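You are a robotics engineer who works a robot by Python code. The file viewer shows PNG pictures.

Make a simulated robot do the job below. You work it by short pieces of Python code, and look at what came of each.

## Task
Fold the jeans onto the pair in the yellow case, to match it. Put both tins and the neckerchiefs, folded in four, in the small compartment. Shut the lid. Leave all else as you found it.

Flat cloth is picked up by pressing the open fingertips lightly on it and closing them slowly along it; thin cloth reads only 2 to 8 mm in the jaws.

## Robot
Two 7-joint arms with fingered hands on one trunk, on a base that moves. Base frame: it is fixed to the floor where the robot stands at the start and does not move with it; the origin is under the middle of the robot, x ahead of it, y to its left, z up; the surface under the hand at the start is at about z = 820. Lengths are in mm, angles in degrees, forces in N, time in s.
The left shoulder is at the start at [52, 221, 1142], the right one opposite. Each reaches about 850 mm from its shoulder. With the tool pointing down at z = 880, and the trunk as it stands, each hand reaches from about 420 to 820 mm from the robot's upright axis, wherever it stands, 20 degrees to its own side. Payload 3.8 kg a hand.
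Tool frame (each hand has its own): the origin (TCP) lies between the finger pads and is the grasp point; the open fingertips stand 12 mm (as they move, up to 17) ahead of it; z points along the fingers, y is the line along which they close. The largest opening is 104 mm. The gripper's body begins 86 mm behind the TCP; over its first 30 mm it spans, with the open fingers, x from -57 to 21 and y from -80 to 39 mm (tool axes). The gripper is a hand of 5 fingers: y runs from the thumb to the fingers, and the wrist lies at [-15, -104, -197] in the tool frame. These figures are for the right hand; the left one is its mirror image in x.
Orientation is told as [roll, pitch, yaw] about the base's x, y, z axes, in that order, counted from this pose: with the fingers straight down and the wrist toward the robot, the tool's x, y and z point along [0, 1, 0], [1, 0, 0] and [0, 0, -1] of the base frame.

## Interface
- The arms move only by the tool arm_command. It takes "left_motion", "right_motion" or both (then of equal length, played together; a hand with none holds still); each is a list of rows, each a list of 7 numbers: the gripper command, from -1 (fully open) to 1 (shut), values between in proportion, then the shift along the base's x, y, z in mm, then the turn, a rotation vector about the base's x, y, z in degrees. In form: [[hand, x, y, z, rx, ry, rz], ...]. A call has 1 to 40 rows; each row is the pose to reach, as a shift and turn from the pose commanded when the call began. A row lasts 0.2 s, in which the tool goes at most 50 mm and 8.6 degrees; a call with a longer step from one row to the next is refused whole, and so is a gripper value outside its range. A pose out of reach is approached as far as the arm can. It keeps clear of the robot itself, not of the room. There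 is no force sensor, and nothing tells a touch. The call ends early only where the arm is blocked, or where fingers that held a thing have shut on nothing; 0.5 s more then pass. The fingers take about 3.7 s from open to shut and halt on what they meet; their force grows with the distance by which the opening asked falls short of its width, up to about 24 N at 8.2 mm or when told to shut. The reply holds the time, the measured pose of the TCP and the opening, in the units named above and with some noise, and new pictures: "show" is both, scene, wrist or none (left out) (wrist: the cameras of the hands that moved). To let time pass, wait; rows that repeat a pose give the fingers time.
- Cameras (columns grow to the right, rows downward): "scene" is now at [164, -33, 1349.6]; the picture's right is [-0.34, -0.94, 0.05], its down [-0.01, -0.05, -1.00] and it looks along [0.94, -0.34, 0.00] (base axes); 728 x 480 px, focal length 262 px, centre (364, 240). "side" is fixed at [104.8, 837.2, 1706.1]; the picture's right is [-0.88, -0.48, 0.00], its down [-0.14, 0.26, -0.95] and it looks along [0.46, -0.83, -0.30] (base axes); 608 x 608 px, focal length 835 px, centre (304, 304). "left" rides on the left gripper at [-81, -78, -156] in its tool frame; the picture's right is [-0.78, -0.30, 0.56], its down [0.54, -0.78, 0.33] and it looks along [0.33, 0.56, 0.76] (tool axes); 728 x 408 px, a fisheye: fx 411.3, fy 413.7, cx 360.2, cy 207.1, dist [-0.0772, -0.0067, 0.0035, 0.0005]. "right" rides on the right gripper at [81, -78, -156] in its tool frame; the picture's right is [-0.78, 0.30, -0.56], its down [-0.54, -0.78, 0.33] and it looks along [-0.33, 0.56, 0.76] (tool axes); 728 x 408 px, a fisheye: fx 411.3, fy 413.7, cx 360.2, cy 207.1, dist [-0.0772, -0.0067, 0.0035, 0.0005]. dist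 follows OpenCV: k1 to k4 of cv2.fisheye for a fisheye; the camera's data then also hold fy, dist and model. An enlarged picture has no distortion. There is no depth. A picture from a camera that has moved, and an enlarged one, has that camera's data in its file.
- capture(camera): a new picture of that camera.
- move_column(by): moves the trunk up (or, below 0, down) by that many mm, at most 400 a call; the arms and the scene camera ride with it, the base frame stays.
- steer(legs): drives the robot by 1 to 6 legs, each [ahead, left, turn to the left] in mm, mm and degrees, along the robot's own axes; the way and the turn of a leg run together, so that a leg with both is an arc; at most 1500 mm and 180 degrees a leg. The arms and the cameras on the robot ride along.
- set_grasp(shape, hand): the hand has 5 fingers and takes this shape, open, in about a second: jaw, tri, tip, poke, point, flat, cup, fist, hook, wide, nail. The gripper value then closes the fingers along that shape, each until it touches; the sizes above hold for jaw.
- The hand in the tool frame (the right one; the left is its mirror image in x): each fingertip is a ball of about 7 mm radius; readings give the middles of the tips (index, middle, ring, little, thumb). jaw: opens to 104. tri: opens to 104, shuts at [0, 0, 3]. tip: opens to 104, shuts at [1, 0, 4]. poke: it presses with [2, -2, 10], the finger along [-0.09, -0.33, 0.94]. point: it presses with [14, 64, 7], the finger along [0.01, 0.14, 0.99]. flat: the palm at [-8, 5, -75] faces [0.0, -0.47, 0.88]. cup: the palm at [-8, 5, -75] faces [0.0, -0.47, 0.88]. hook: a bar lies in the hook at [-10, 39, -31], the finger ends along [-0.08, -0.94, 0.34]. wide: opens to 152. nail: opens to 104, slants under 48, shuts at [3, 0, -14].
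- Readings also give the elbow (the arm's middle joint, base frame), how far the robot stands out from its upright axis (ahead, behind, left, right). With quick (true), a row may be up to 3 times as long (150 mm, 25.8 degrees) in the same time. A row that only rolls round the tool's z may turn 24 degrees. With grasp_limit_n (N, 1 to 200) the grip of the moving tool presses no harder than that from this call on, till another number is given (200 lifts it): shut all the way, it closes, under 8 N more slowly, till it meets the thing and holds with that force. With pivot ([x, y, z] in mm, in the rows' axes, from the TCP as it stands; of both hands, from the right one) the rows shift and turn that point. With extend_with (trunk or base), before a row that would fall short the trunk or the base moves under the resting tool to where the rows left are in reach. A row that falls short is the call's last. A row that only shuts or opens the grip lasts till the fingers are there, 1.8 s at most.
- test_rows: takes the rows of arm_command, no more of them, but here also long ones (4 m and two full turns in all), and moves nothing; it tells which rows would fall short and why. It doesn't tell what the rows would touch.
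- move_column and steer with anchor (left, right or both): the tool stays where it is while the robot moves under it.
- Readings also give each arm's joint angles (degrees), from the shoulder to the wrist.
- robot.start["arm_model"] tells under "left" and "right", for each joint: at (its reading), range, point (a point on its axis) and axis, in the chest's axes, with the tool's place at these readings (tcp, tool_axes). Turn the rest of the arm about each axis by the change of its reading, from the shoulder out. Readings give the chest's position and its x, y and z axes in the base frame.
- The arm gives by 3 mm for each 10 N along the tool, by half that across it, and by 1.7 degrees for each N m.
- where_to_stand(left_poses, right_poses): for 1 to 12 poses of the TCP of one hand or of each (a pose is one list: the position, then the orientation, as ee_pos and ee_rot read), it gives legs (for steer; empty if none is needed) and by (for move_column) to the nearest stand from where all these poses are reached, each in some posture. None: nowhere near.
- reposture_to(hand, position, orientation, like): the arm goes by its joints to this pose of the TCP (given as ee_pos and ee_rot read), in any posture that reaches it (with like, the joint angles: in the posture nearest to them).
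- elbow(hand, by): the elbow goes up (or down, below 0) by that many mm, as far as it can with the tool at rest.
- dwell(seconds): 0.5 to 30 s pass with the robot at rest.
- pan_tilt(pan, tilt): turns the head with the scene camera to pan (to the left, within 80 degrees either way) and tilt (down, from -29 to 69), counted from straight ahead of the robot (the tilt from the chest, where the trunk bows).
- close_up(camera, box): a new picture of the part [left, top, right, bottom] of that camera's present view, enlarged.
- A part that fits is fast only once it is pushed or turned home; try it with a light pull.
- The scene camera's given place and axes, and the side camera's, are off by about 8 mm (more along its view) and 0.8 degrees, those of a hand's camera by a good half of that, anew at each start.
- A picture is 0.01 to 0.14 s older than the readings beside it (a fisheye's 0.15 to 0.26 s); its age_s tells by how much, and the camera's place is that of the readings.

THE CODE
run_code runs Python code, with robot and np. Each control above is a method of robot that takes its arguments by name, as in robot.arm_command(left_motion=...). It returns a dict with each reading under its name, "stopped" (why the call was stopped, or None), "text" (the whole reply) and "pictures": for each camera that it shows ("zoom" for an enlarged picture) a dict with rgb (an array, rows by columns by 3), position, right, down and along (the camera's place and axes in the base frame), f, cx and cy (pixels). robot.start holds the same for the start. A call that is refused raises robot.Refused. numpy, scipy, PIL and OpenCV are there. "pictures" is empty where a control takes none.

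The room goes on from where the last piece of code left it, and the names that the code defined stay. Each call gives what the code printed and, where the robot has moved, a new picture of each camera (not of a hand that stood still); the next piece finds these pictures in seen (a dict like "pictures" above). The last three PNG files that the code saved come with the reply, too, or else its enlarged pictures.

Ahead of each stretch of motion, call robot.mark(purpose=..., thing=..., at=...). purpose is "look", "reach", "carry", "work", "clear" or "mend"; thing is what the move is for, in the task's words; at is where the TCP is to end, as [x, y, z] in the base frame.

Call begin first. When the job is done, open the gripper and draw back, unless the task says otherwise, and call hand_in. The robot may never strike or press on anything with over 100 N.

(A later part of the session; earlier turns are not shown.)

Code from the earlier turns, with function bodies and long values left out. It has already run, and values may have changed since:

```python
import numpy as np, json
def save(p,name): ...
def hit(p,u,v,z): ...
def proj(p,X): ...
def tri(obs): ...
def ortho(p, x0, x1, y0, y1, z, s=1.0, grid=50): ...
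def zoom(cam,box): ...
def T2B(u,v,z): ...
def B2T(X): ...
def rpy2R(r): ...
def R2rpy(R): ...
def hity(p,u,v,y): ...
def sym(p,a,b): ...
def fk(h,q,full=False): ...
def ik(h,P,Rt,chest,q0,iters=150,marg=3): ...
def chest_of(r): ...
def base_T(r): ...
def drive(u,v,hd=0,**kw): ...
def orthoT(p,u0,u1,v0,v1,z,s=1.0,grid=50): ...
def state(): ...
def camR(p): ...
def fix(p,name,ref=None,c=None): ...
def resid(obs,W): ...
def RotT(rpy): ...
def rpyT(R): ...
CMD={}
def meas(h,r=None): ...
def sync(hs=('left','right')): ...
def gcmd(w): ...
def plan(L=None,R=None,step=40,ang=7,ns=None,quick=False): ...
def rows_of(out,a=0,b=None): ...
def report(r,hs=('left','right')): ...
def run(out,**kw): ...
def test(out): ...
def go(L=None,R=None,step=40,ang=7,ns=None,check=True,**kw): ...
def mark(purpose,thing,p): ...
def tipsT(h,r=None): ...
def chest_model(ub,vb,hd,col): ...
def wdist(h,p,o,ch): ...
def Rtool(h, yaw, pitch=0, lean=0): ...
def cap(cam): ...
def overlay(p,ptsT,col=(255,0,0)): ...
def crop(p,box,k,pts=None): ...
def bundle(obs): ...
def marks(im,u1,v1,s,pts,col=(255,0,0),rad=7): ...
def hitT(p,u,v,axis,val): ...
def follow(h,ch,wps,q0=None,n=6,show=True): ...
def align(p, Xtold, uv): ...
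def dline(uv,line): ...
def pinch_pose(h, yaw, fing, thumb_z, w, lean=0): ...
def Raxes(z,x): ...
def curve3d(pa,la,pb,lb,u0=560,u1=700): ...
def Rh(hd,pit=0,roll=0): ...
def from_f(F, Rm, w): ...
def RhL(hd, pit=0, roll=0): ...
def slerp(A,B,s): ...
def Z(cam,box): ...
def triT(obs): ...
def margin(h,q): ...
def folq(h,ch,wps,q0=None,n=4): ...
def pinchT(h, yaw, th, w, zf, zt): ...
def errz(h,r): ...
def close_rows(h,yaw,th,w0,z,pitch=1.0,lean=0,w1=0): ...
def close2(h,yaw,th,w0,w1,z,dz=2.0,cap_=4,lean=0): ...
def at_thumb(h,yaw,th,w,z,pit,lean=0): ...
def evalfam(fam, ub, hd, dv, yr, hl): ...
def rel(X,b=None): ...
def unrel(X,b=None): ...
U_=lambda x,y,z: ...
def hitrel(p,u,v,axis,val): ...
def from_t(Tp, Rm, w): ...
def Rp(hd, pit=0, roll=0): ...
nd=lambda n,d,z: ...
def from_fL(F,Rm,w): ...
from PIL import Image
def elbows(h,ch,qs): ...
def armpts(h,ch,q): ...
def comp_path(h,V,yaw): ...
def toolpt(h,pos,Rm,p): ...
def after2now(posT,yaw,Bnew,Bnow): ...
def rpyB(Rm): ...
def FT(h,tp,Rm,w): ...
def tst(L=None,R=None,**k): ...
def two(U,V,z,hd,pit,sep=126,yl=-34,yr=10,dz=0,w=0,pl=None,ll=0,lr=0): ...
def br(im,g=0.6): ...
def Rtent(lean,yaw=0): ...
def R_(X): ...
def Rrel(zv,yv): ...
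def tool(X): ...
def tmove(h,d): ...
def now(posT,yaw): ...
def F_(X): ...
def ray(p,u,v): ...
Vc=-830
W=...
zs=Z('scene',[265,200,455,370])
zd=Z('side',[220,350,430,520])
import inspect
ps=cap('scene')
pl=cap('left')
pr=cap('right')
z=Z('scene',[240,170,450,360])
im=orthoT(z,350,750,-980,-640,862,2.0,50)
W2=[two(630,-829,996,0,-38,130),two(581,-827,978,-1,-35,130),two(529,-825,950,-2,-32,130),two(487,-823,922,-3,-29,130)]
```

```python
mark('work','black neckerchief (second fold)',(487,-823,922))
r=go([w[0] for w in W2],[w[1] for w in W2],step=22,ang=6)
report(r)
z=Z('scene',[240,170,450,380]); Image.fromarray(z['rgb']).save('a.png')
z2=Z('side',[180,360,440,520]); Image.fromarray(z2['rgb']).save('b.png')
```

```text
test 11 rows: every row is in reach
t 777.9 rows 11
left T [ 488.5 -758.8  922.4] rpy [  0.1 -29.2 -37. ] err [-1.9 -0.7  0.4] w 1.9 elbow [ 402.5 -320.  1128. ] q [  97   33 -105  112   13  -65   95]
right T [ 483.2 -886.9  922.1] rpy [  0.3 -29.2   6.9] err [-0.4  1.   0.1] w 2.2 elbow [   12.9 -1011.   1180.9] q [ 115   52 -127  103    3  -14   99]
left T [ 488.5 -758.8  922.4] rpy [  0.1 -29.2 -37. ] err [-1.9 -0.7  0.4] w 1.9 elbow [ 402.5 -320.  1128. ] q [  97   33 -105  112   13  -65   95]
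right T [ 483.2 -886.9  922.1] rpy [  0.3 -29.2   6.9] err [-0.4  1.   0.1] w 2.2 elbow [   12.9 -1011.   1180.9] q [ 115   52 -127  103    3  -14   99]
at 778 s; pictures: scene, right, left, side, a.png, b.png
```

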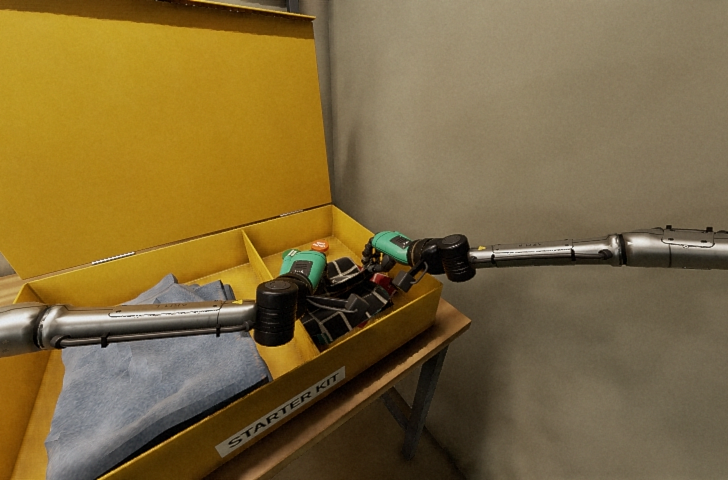

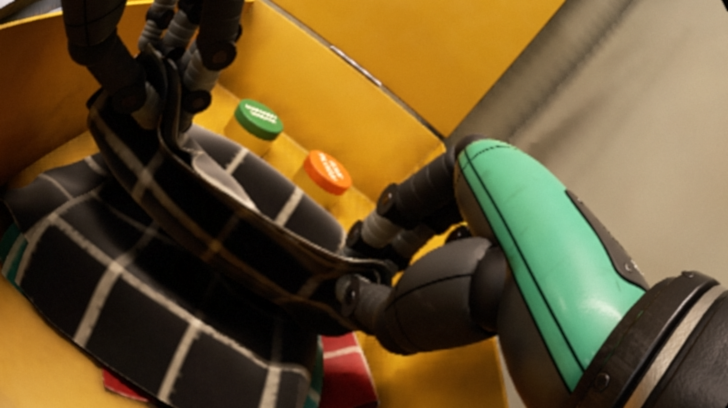

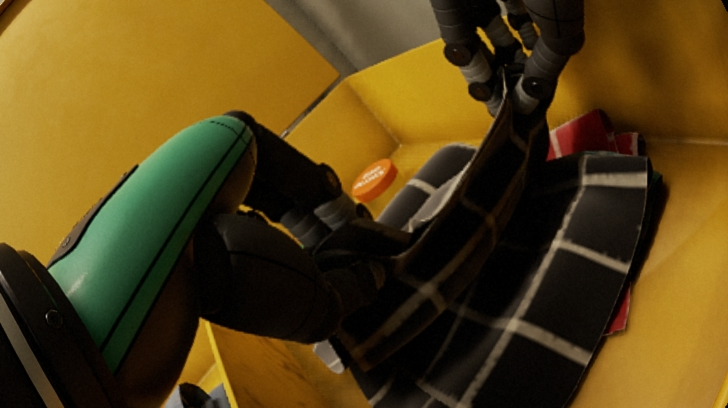

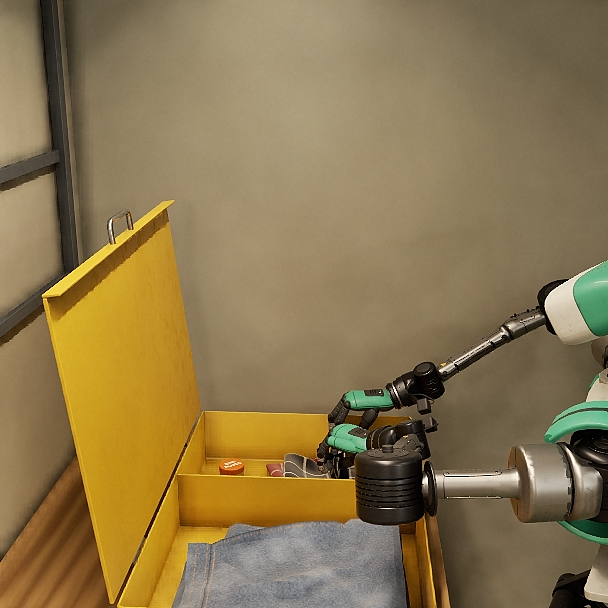

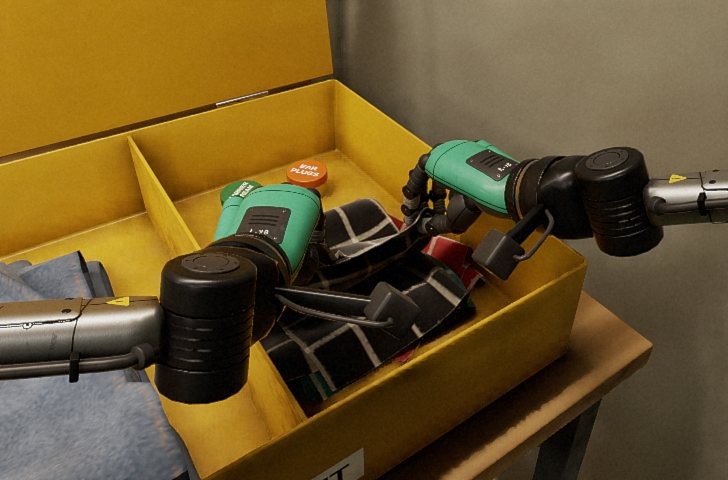

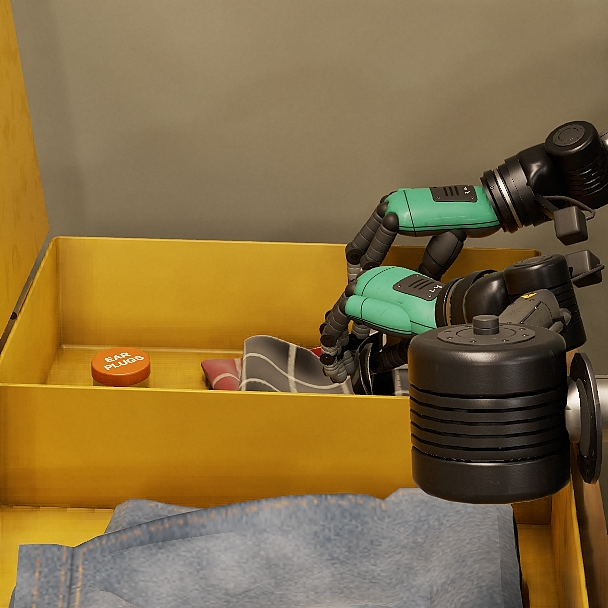

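```python
pl=cap('left');pr=cap('right')
print('fold side', hitT(z2,243,350,1,-895), hitT(z2,243,375,1,-850))
print('fold right-end tri', triT([(z,378,200),(pl,470,146)]))
for nm,p in (('l',pl),('r',pr),('z',z)):
    im=orthoT(p,350,700,-980,-640,862,2.0,50)
    im=im if hasattr(im,'save') else Image.fromarray(im)
    br(im,0.7).save(nm+'.png') if hasattr(br(im,0.7),'save') else Image.fromarray(br(im,0.7)).save(nm+'.png')
```

```text
fold side [ 602.2 -895.   861.8] [ 598.1 -850.   860.6]
fold right-end tri (array([ 623.1, -929.4,  843.7]), array([3.9, 3.9]))
Traceback (most recent call last):
  File "code327", line 7, in <module>
    br(im,0.7).save(nm+'.png') if hasattr(br(im,0.7),'save') else Image.fromarray(br(im,0.7)).save(nm+'.png')
                                          ~~^^^^^^^^
  File "code261", line 2, in br
    def br(im,g=0.6): return (255*(im/255.)**g).astype(np.uint8)
                                   ~~^~~~~
TypeError: unsupported operand type(s) for /: 'Image' and 'float'
at 778 s; pictures: none, as the robot has not moved
```

```python
def ort(p,name,box=(350,700,-980,-640),z=862,s=2.0,g=0.7):
    im=np.array(orthoT(p,*box,z,s,50))
    Image.fromarray(br(im,g)).save(name)
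for nm,p in (('l',pl),('r',pr),('z',z)): ort(p,nm+'.png')
```

```text
at 778 s; pictures: l.png, r.png, z.png
```

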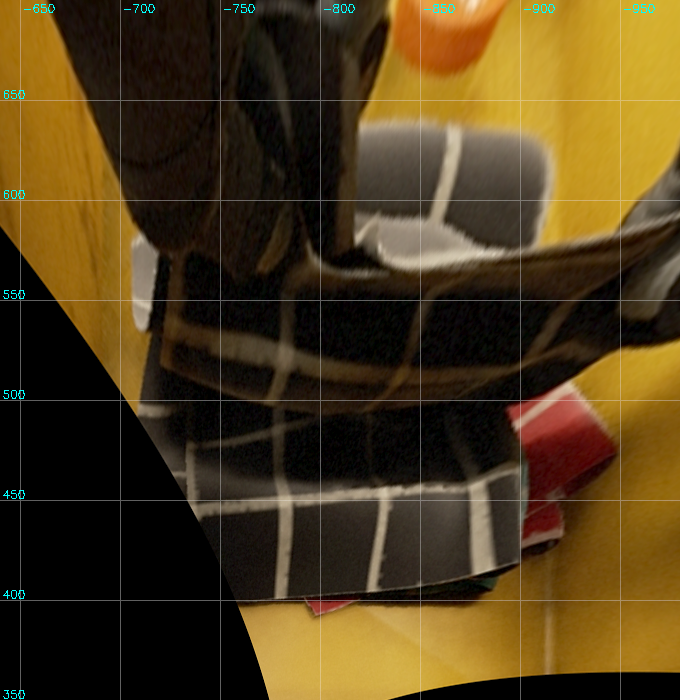

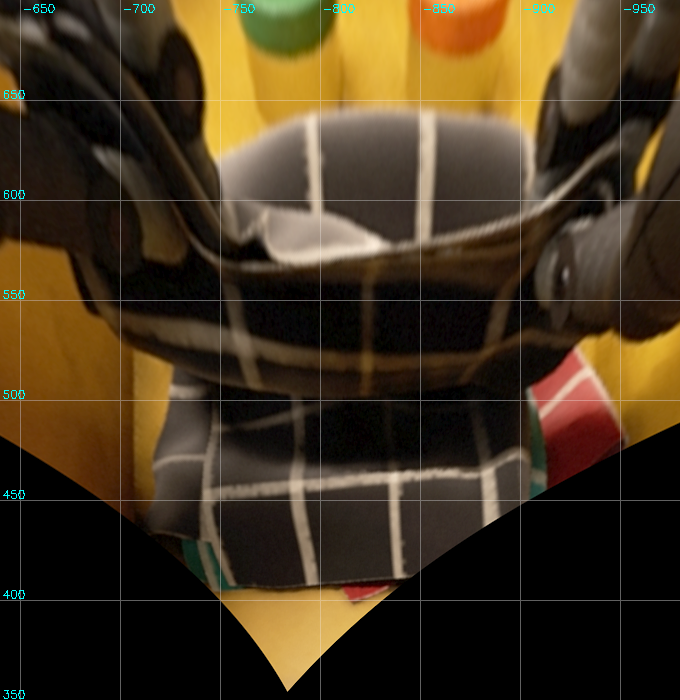

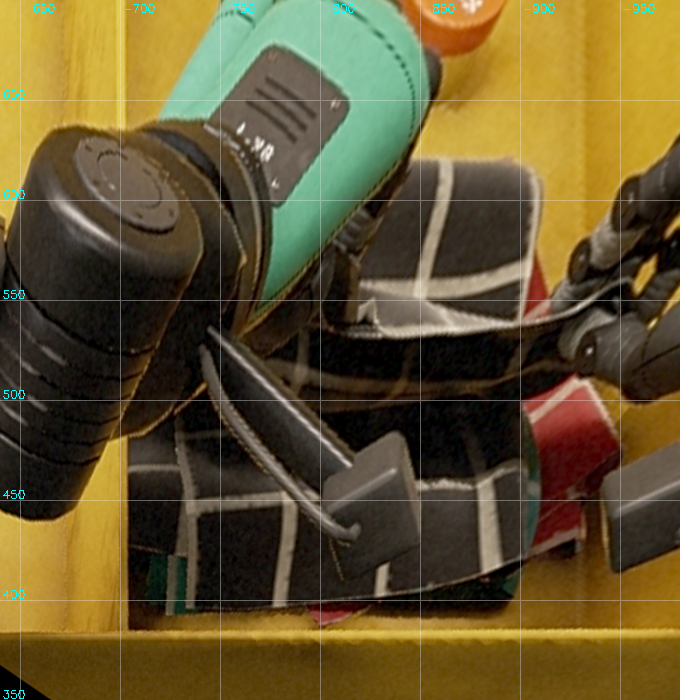

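```python
mark('work','black neckerchief (second fold)',(441,-822,898))
W3=[two(463,-822,910,-2,-28,130),two(442,-822,899,-1,-27,130)]
r=go([w[0] for w in W3],[w[1] for w in W3],step=14,ang=6)
report(r)
z=Z('scene',[240,200,450,380]); Image.fromarray(z['rgb']).save('a.png')
z2=Z('side',[180,360,440,520]); Image.fromarray(z2['rgb']).save('b.png')
pl=cap('left');pr=cap('right'); ort(pr,'c.png')
```

```text
test 4 rows: every row is in reach
t 779.3 rows 4
left T [ 441.6 -757.2  900.3] rpy [  0.1 -27.3 -35.3] err [-1.6 -0.2  1.3] w 1.9 elbow [ 400.7 -338.1 1116. ] q [  94   29 -106  116   12  -74   98]
right T [ 439.6 -885.8  899.1] rpy [  0.2 -27.2   8.8] err [-1.2  1.2  0.1] w 2.2 elbow [  -19.3 -1020.7  1172.9] q [ 114   58 -129  110    1  -13   96]
left T [ 441.6 -757.2  900.3] rpy [  0.1 -27.3 -35.3] err [-1.6 -0.2  1.3] w 1.9 elbow [ 400.7 -338.1 1116. ] q [  94   29 -106  116   12  -74   98]
right T [ 439.6 -885.8  899.1] rpy [  0.2 -27.2   8.8] err [-1.2  1.2  0.1] w 2.2 elbow [  -19.3 -1020.7  1172.9] q [ 114   58 -129  110    1  -13   96]
at 780 s; pictures: scene, right, left, side, a.png, b.png, c.png
```

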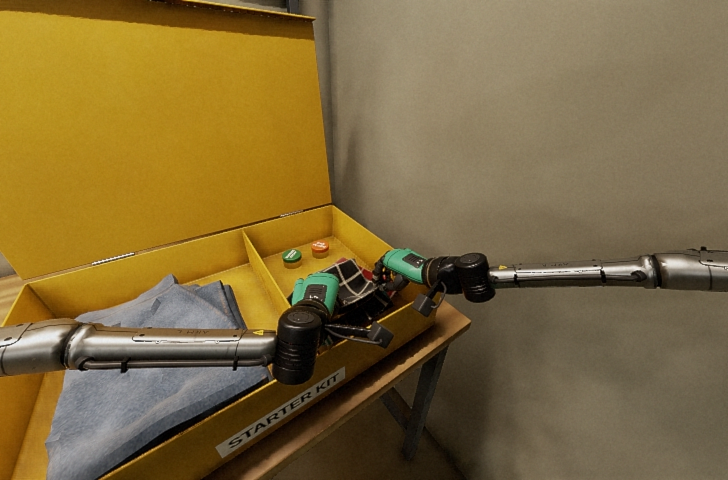

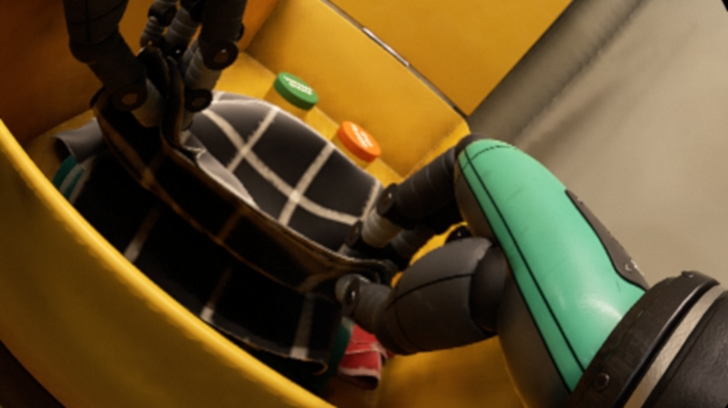

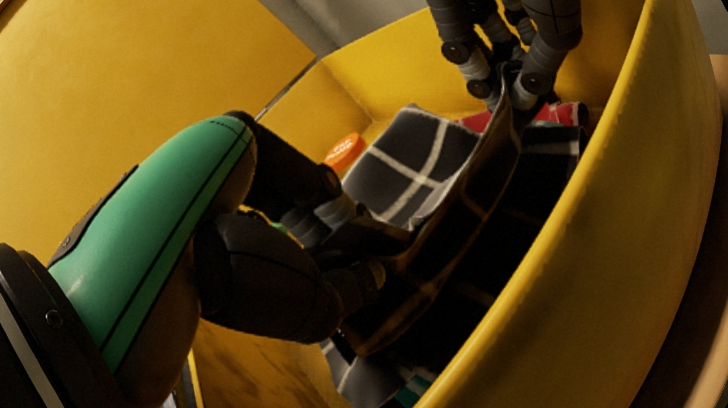

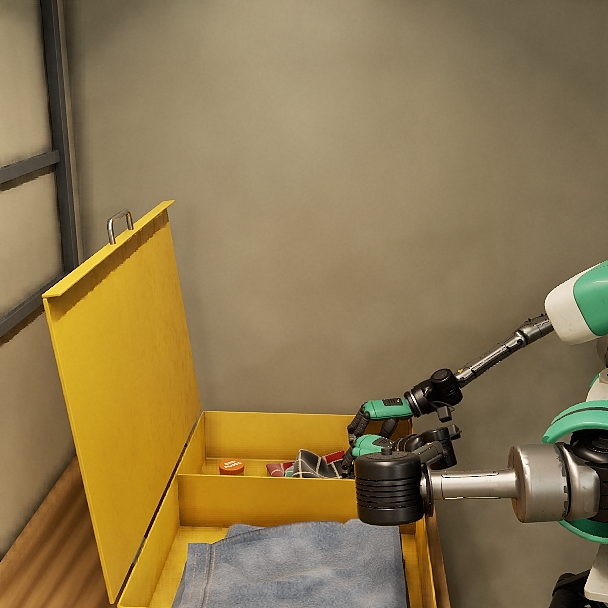

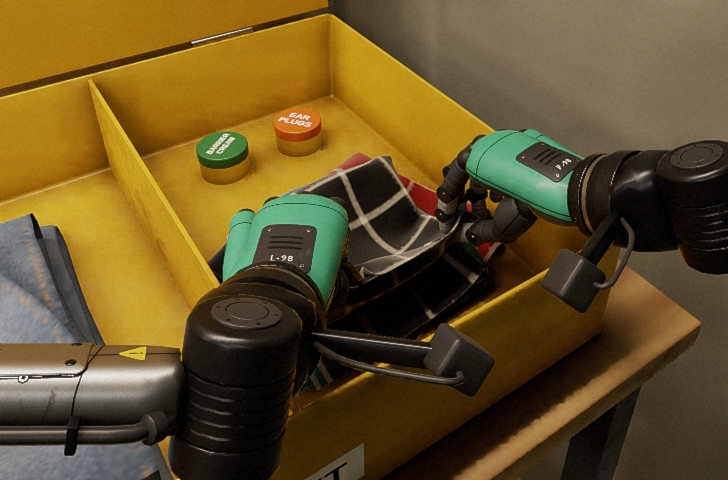

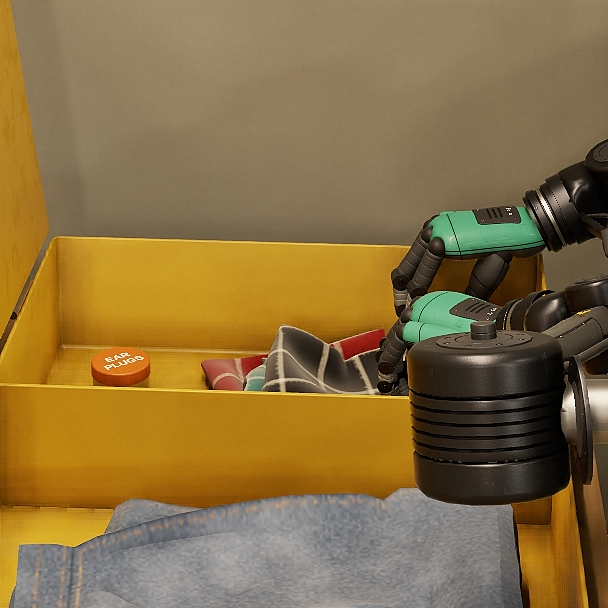

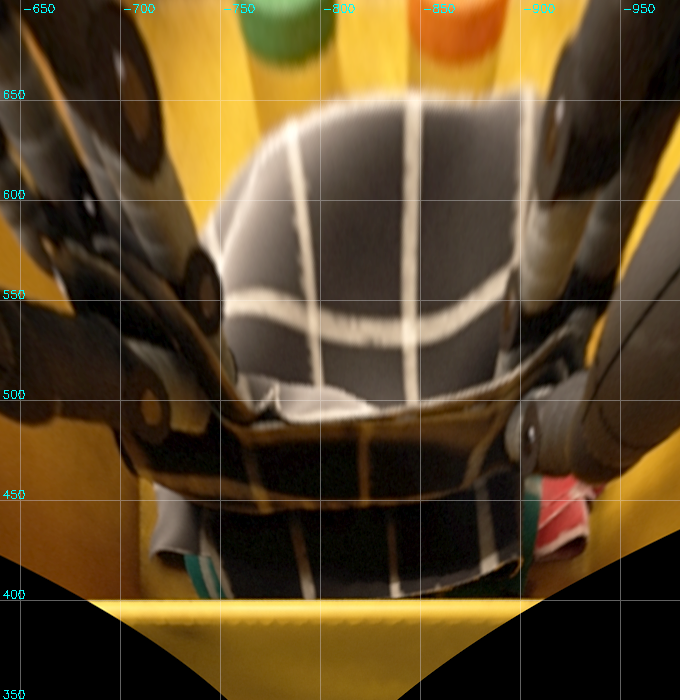

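```python
zl=Z('left',[320,70,600,260]); zr=Z('right',[160,70,420,260])
Image.fromarray(br(zl['rgb'],0.7)).save('a.png');Image.fromarray(br(zr['rgb'],0.7)).save('b.png')
print('L6 x', triT([(z,366,218),(pl,415,178),(pr,297,193)]))
print('peak right', triT([(z,391,157),(pl,412,104),(z2,281,325)]))
print('L6 right edge', triT([(z,412,187),(z2,327,345)]))
z3=Z('side',[260,425,380,490]);Image.fromarray(br(z3['rgb'],0.8)).save('c.png')
```

```text
L6 x (array([ 523.8, -842. ,  867.7]), array([2.7, 4. , 2.8]))
peak right (array([ 567.4, -899.3,  887.2]), array([2. , 1.8, 1. ]))
L6 right edge (array([ 527.2, -899.3,  871.1]), array([3.9, 3.9]))
at 780 s; pictures: a.png, b.png, c.png
```

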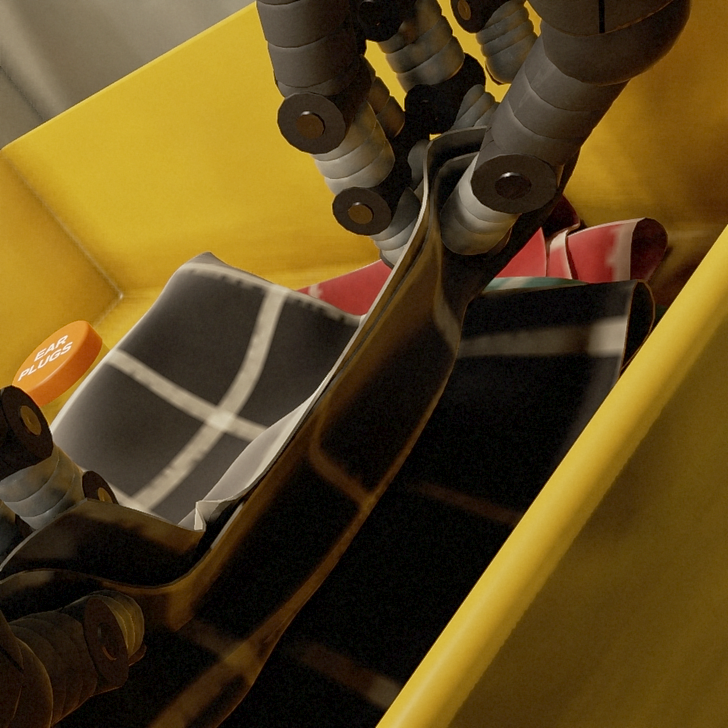

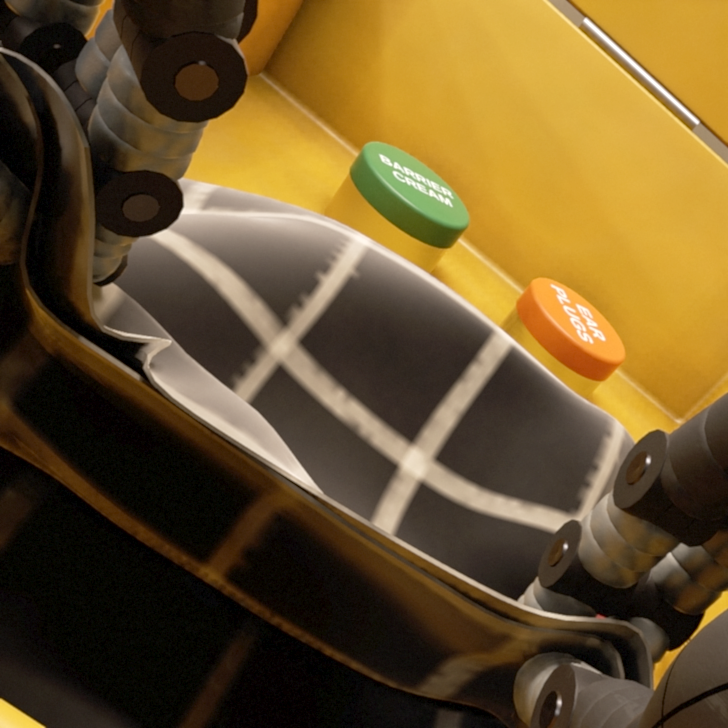

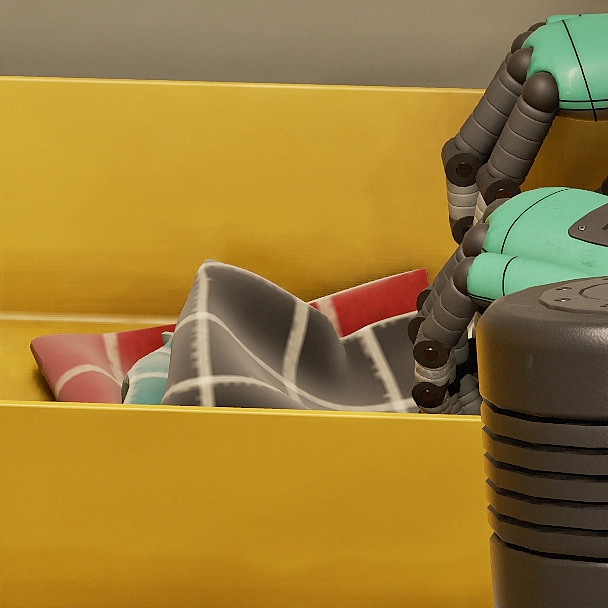

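```python
mark('clear','black neckerchief',(428,-822,1045))
W4=[two(435,-822,899,-1,-27,130,w=0),two(435,-822,899,-1,-27,130,w=18),two(433,-822,901,-1,-27,130,w=26),
    two(425,-822,929,-1,-27,136,w=32),two(425,-822,974,-1,-27,150,w=40),two(430,-822,1044,-1,-27,165,w=40)]
r=go([w[0] for w in W4],[w[1] for w in W4],ns=[1,4,2,3,3,3])
report(r)
z=Z('scene',[240,200,450,380]); Image.fromarray(z['rgb']).save('a.png')
z2=Z('side',[230,410,410,510]); Image.fromarray(z2['rgb']).save('b.png')
pl=cap('left');pr=cap('right'); ort(pr,'c.png')
```

```text
test 16 rows: every row is in reach
t 784.0 rows 16
left T [ 429.8 -739.5 1044.6] rpy [ -0.2 -27.  -35.1] err [-1.6 -0.   0.6] w 40.3 elbow [ 399.  -310.9 1183.1] q [108  35 -93 125  34 -79  88]
right T [ 427.2 -904.5 1044.9] rpy [  0.1 -27.2   9.2] err [-1.4  0.   0.9] w 39.4 elbow [  -63.  -1001.1  1263.1] q [ 151   57 -147  113   81   -9   32]
left T [ 429.8 -739.5 1044.6] rpy [ -0.2 -27.  -35.1] err [-1.6 -0.   0.6] w 40.3 elbow [ 399.  -310.9 1183.1] q [108  35 -93 125  34 -79  88]
right T [ 427.2 -904.5 1044.9] rpy [  0.1 -27.2   9.2] err [-1.4  0.   0.9] w 39.4 elbow [  -63.  -1001.1  1263.1] q [ 151   57 -147  113   81   -9   32]
at 784 s; pictures: scene, right, left, side, a.png, b.png, c.png
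```

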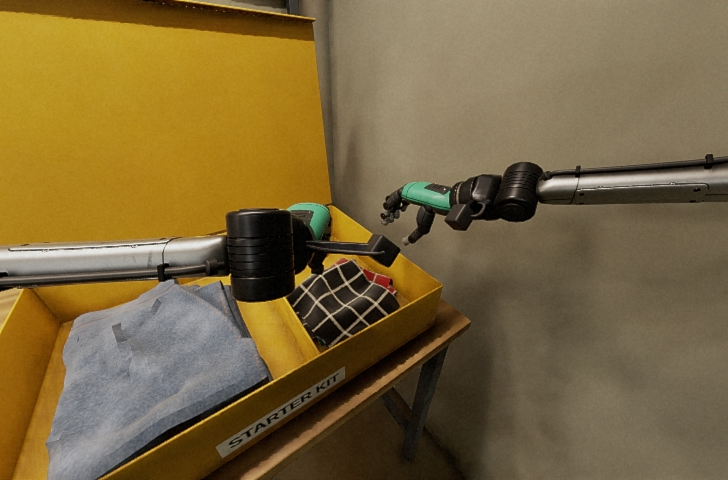

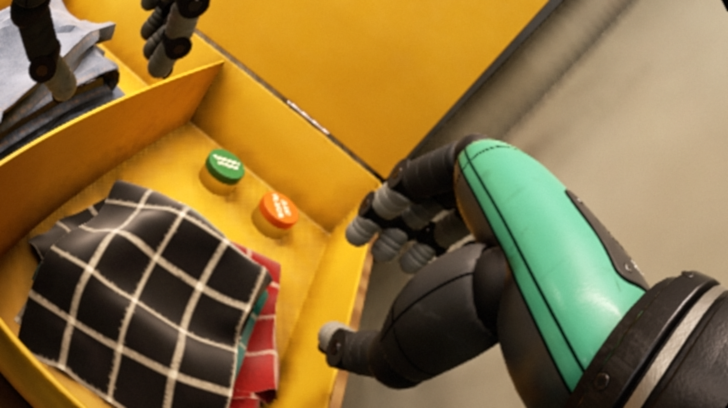

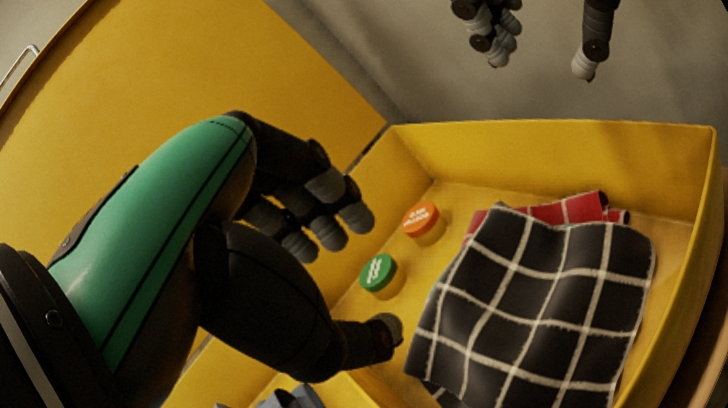

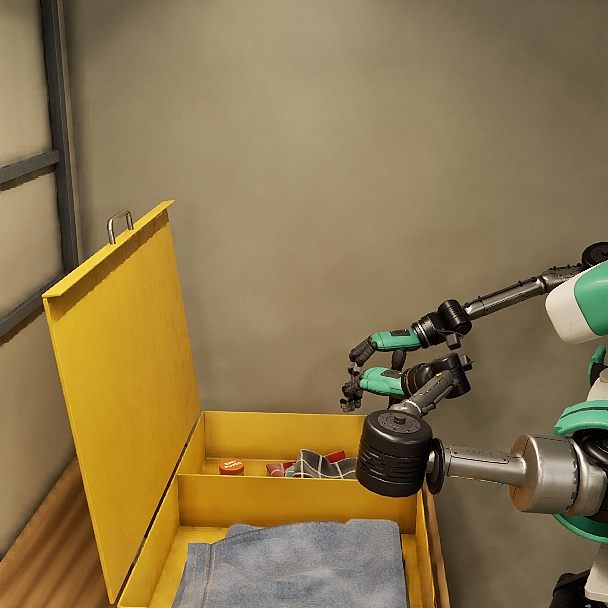

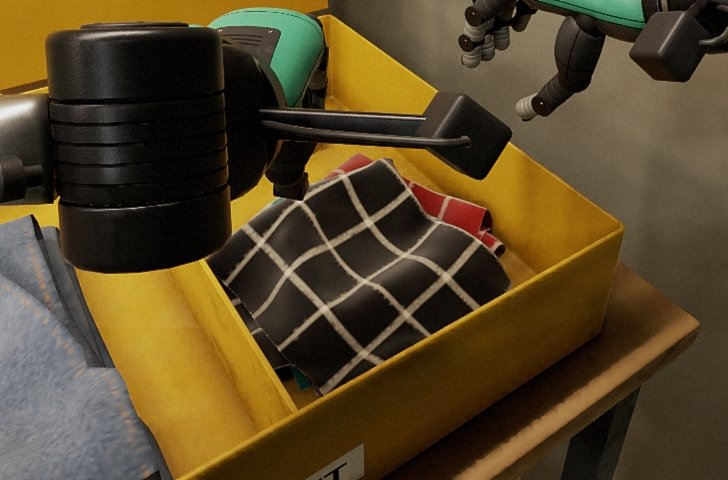

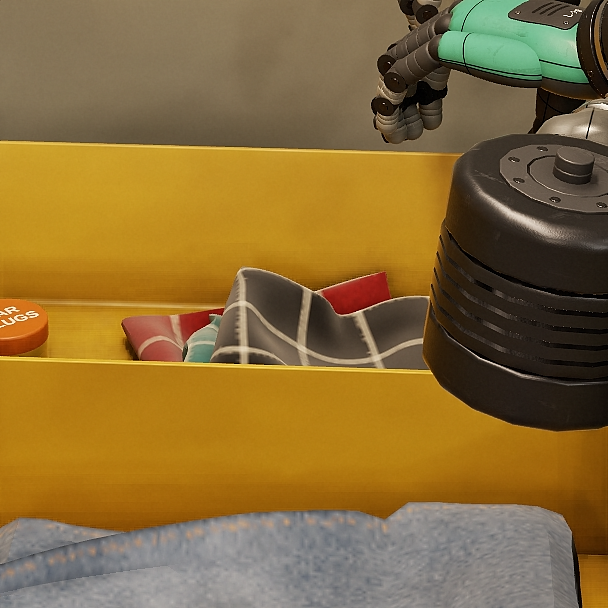

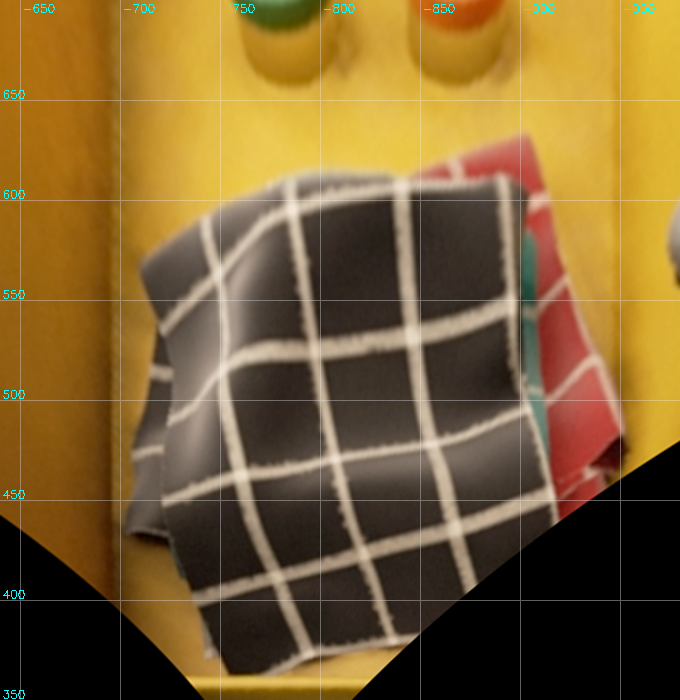

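```python
zl=Z('left',[390,170,690,408]); zr=Z('right',[0,150,300,408])
Image.fromarray(br(zl['rgb'],0.7)).save('a.png');Image.fromarray(br(zr['rgb'],0.7)).save('b.png')
ort(pl,'c.png',box=(330,680,-980,-640))
```

```text
at 784 s; pictures: a.png, b.png, c.png
```

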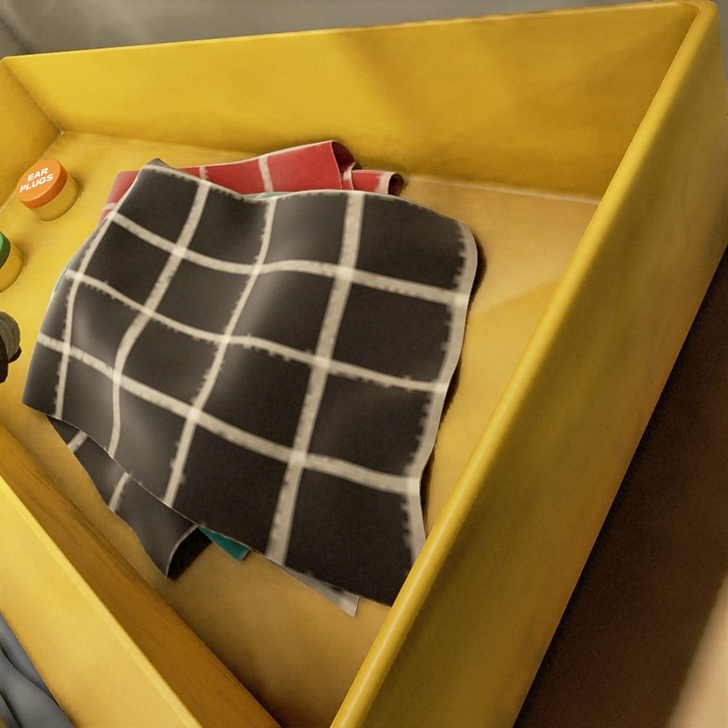

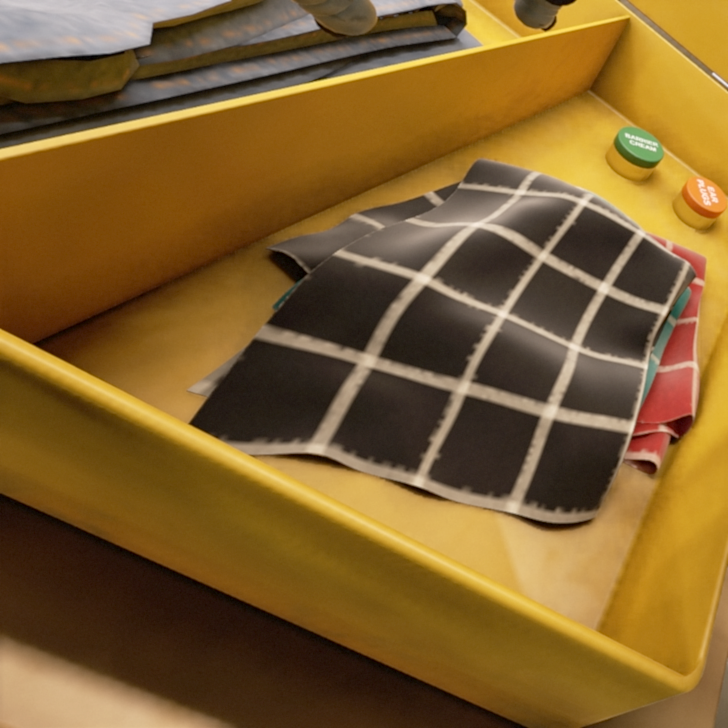

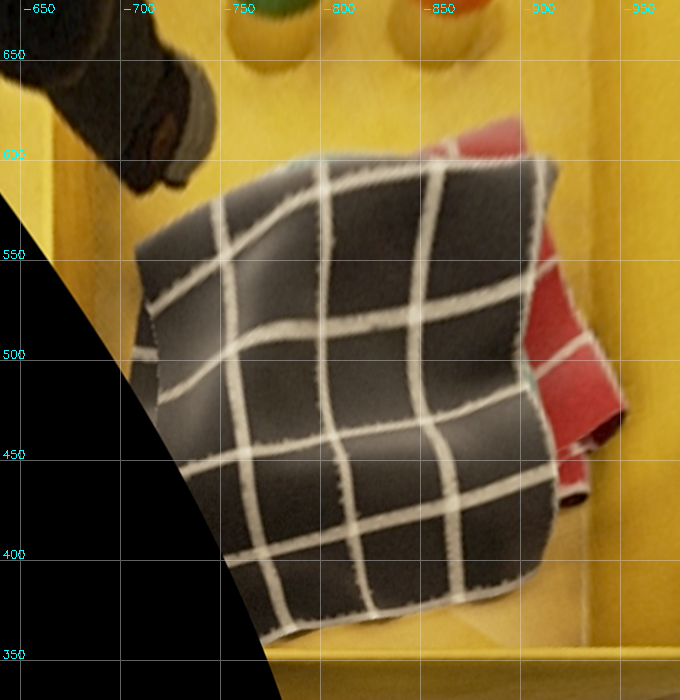

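```python
P={'hem x A(left line)':((413,487),(318,449)),'hem x B':((442,387),(420,481)),'hem x C':((463,299),(513,507)),'right corner':((471,237),(591,516)),
'L7 A':((298,458),(368,361)),'L7 B':((321,364),(463,386)),'L7 C':((345,274),(552,412)),'L7 left':((275,560),(262,333)),'L7 right':((356,192),(634,427)),
'L6 A':((196,411),(423,278)),'L6 B':((224,340),(503,314)),'L6 C':((257,269),(574,346)),
'L5 A':((117,378),(472,226)),'L5 B':((148,313),(544,256)),'L5 C':((181,251),(604,288)),'L5 D':((205,183),(668,312)),
'L4 A':((67,349),(519,193)),'L4 B':((76,275),(585,200)),'L4 C':((113,215),(640,236)),'L4 D':((148,167),(686,266)),
'3rd layer corner':((355,616),(188,390)),'bottom corner':((168,577),(268,248)),'fold left':((22,402),(478,160))}
for k,(a,b) in P.items():
    X,e=triT([(zl,*a),(zr,*b)]); print(k,np.round(X),np.round(e,1))
```

```text
hem x A(left line) [ 378. -791.  835.] [3.6 3.6]
hem x B [ 385. -837.  838.] [3.6 3.6]
hem x C [ 394. -883.  837.] [3.6 3.6]
right corner [ 410. -926.  827.] [5.6 5.6]
L7 A [ 417. -775.  842.] [3.7 3.7]
L7 B [ 427. -820.  848.] [3.9 3.9]
L7 C [ 436. -869.  855.] [3.9 3.9]
L7 left [ 405. -731.  840.] [3.6 3.6]
L7 right [ 448. -916.  864.] [3.7 3.7]
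L6 A [ 454. -763.  868.] [4.1 4.1]
L6 B [ 471. -808.  855.] [3.7 3.7]
L6 C [ 478. -856.  856.] [3.9 3.9]
L5 A [ 502. -754.  869.] [3. 3.]
L5 B [ 517. -800.  864.] [4.5 4.5]
L5 C [ 523. -847.  866.] [4.3 4.3]
L5 D [ 531. -897.  875.] [3.9 3.9]
L4 A [ 552. -752.  866.] [4. 4.]
L4 B [ 560. -794.  892.] [4.2 4.2]
L4 C [ 562. -843.  894.] [3.1 3.1]
L4 D [ 561. -887.  897.] [3.7 3.7]
3rd layer corner [ 375. -734.  835.] [3.7 3.7]
bottom corner [ 439. -693.  841.] [4.4 4.4]
fold left [ 573. -706.  849.] [3.6 3.6]
at 784 s; pictures: none, as the robot has not moved
```

```python
RRs=Rtool('right',4,-8,0); RRe=Rtool('right',0,-8,0)
Rs=[((465,-862,985),Rtool('right',6,-18,0),22),((503,-831,900),RRs,4),((507,-828,874),RRs,4),((509,-828,857),RRs,4),((538,-824,856),RRe,4)]
Ls=[((440,-660,1082),Rtool('left',-35,-30,0),45)]+[((455,-610,1100),Rtool('left',-35,-30,0),50)]*4
print([toolpt('right',Rs[-1][0],RRe,p).round() for p in [(81,-78,-156),(-57,-30,-100),(0,-80,-116),(-57,35,-65),(-60,-104,-197)]])
o=plan(Ls,Rs,ns=[3,4,2,2,5])
z_prev=z
if test(o):
    mark('mend','black neckerchief',(538,-824,856))
    r=run(o); print(r['right_fingertips'])
    zs=Z('scene',[260,230,440,370]); save(zs,'a.png')
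    b=Z('left',[460,150,728,408]); Image.fromarray(br(b['rgb'],0.7)).save('b.png')
    Image.fromarray(br(np.hstack([orthoT(z_prev,330,680,-980,-660,848,1.6,50),orthoT(zs,330,680,-980,-660,848,1.6,50),orthoT(b,330,680,-980,-660,845,1.6,50)]),0.75)).save('o.png')
```

```text
[array([ 439., -743., 1000.]), array([ 494., -881.,  951.]), array([ 443., -824.,  960.]), array([ 564., -881.,  925.]), array([ 408., -884., 1037.])]
test 16 rows: every row is in reach
t 787.5 rows 16
left T [ 453.7 -609.9 1100.3] rpy [ -0.2 -30.  -35.1] err [-1.3  0.1  0.3] w 48.7 elbow [ 345.4 -163.3 1179. ] q [113  65 -87 141  43 -71  75]
right T [ 536.2 -823.8  856.5] rpy [ 0.1 -7.8  0.3] err [-1.8  0.2  0.5] w 4.3 elbow [ 126.  -943.7 1177.1] q [ 110   26 -123   83   64  -28   56]
[[6.4, 8.9, 3.3], [-11.3, 8.8, 4.2], [-26.7, 9.5, 1.6], [-42.8, 12.2, -10.5], [0.0, -10.5, 3.4]]
at 788 s; pictures: scene, right, left, side, a.png, b.png, o.png
```

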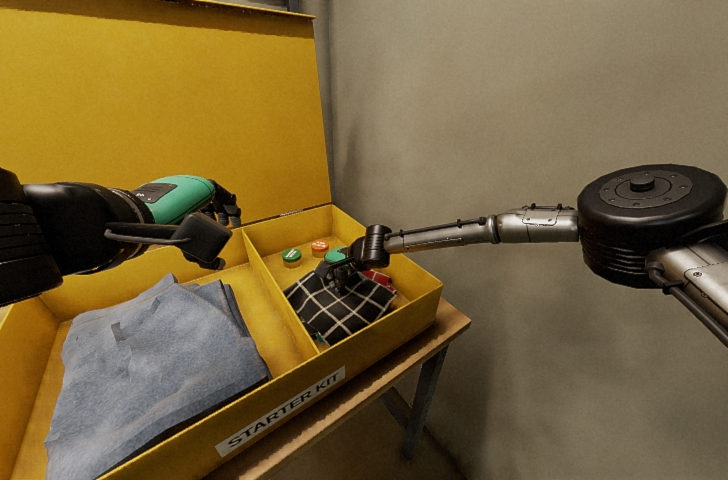

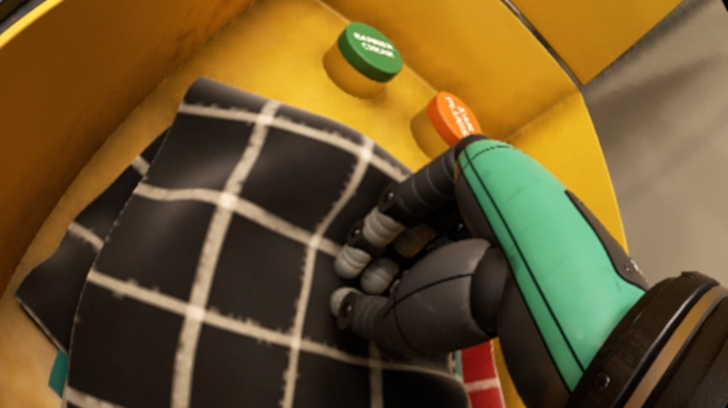

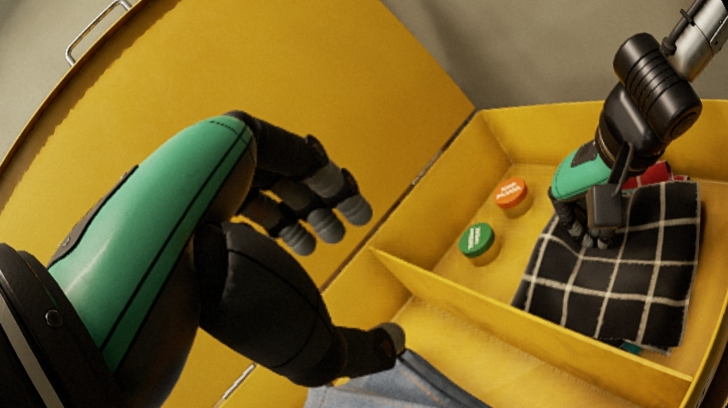

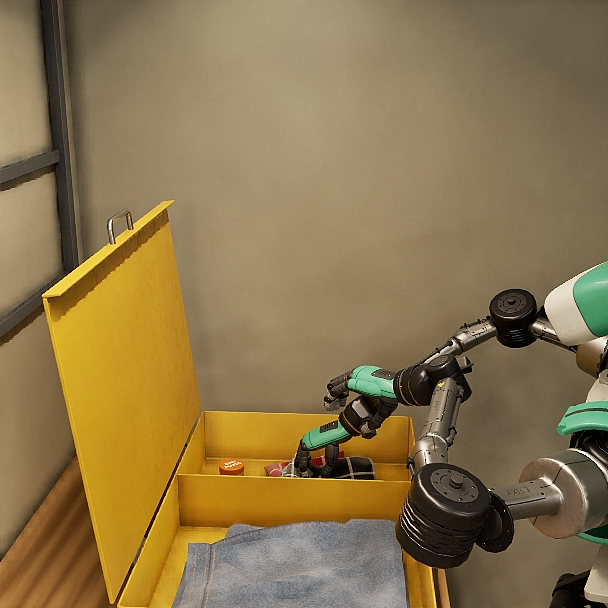

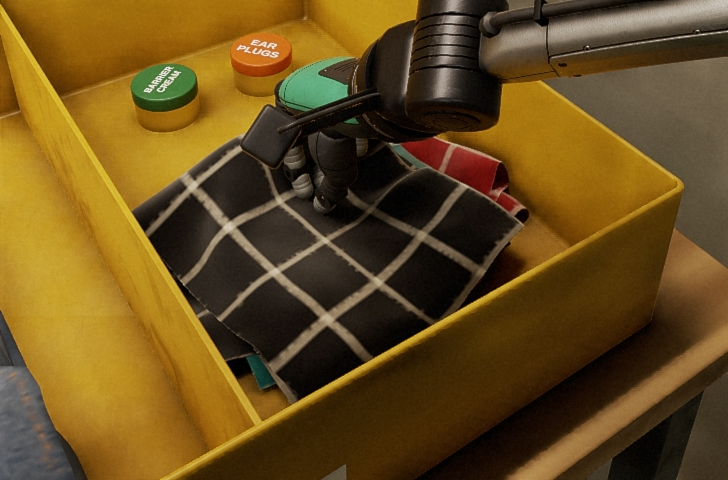

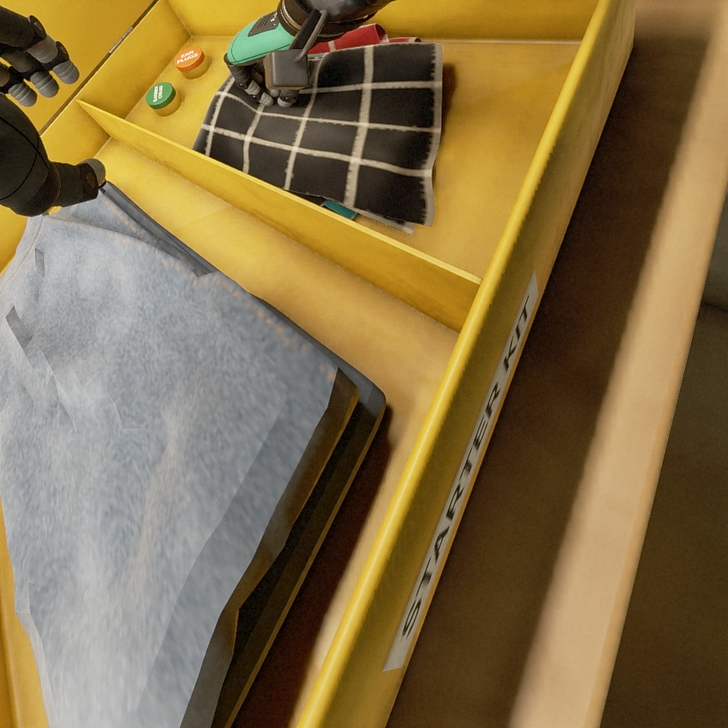

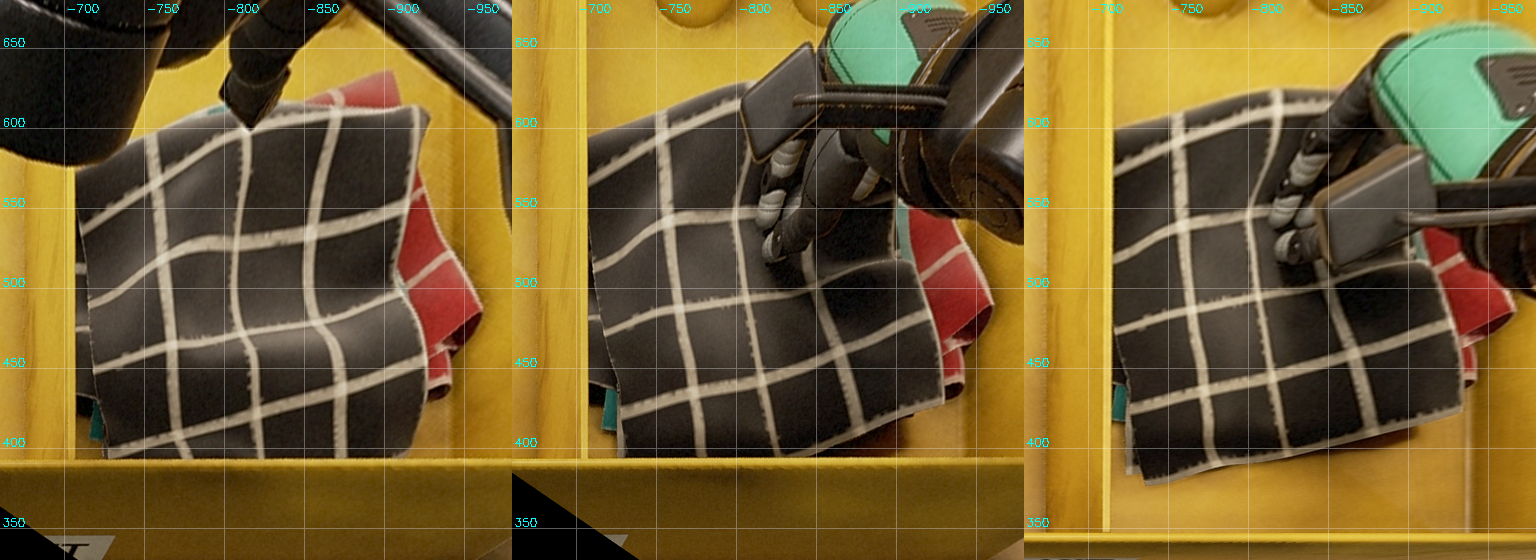

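```python
zl=Z('left',[500,170,728,400]); zr=Z('right',[0,60,330,408])
Image.fromarray(br(zl['rgb'],0.7)).save('a.png');Image.fromarray(br(zr['rgb'],0.7)).save('b.png')
zs2=Z('scene',[280,270,400,355]); Image.fromarray(br(zs2['rgb'],0.7)).save('c.png')
```

```text
at 788 s; pictures: a.png, b.png, c.png
```

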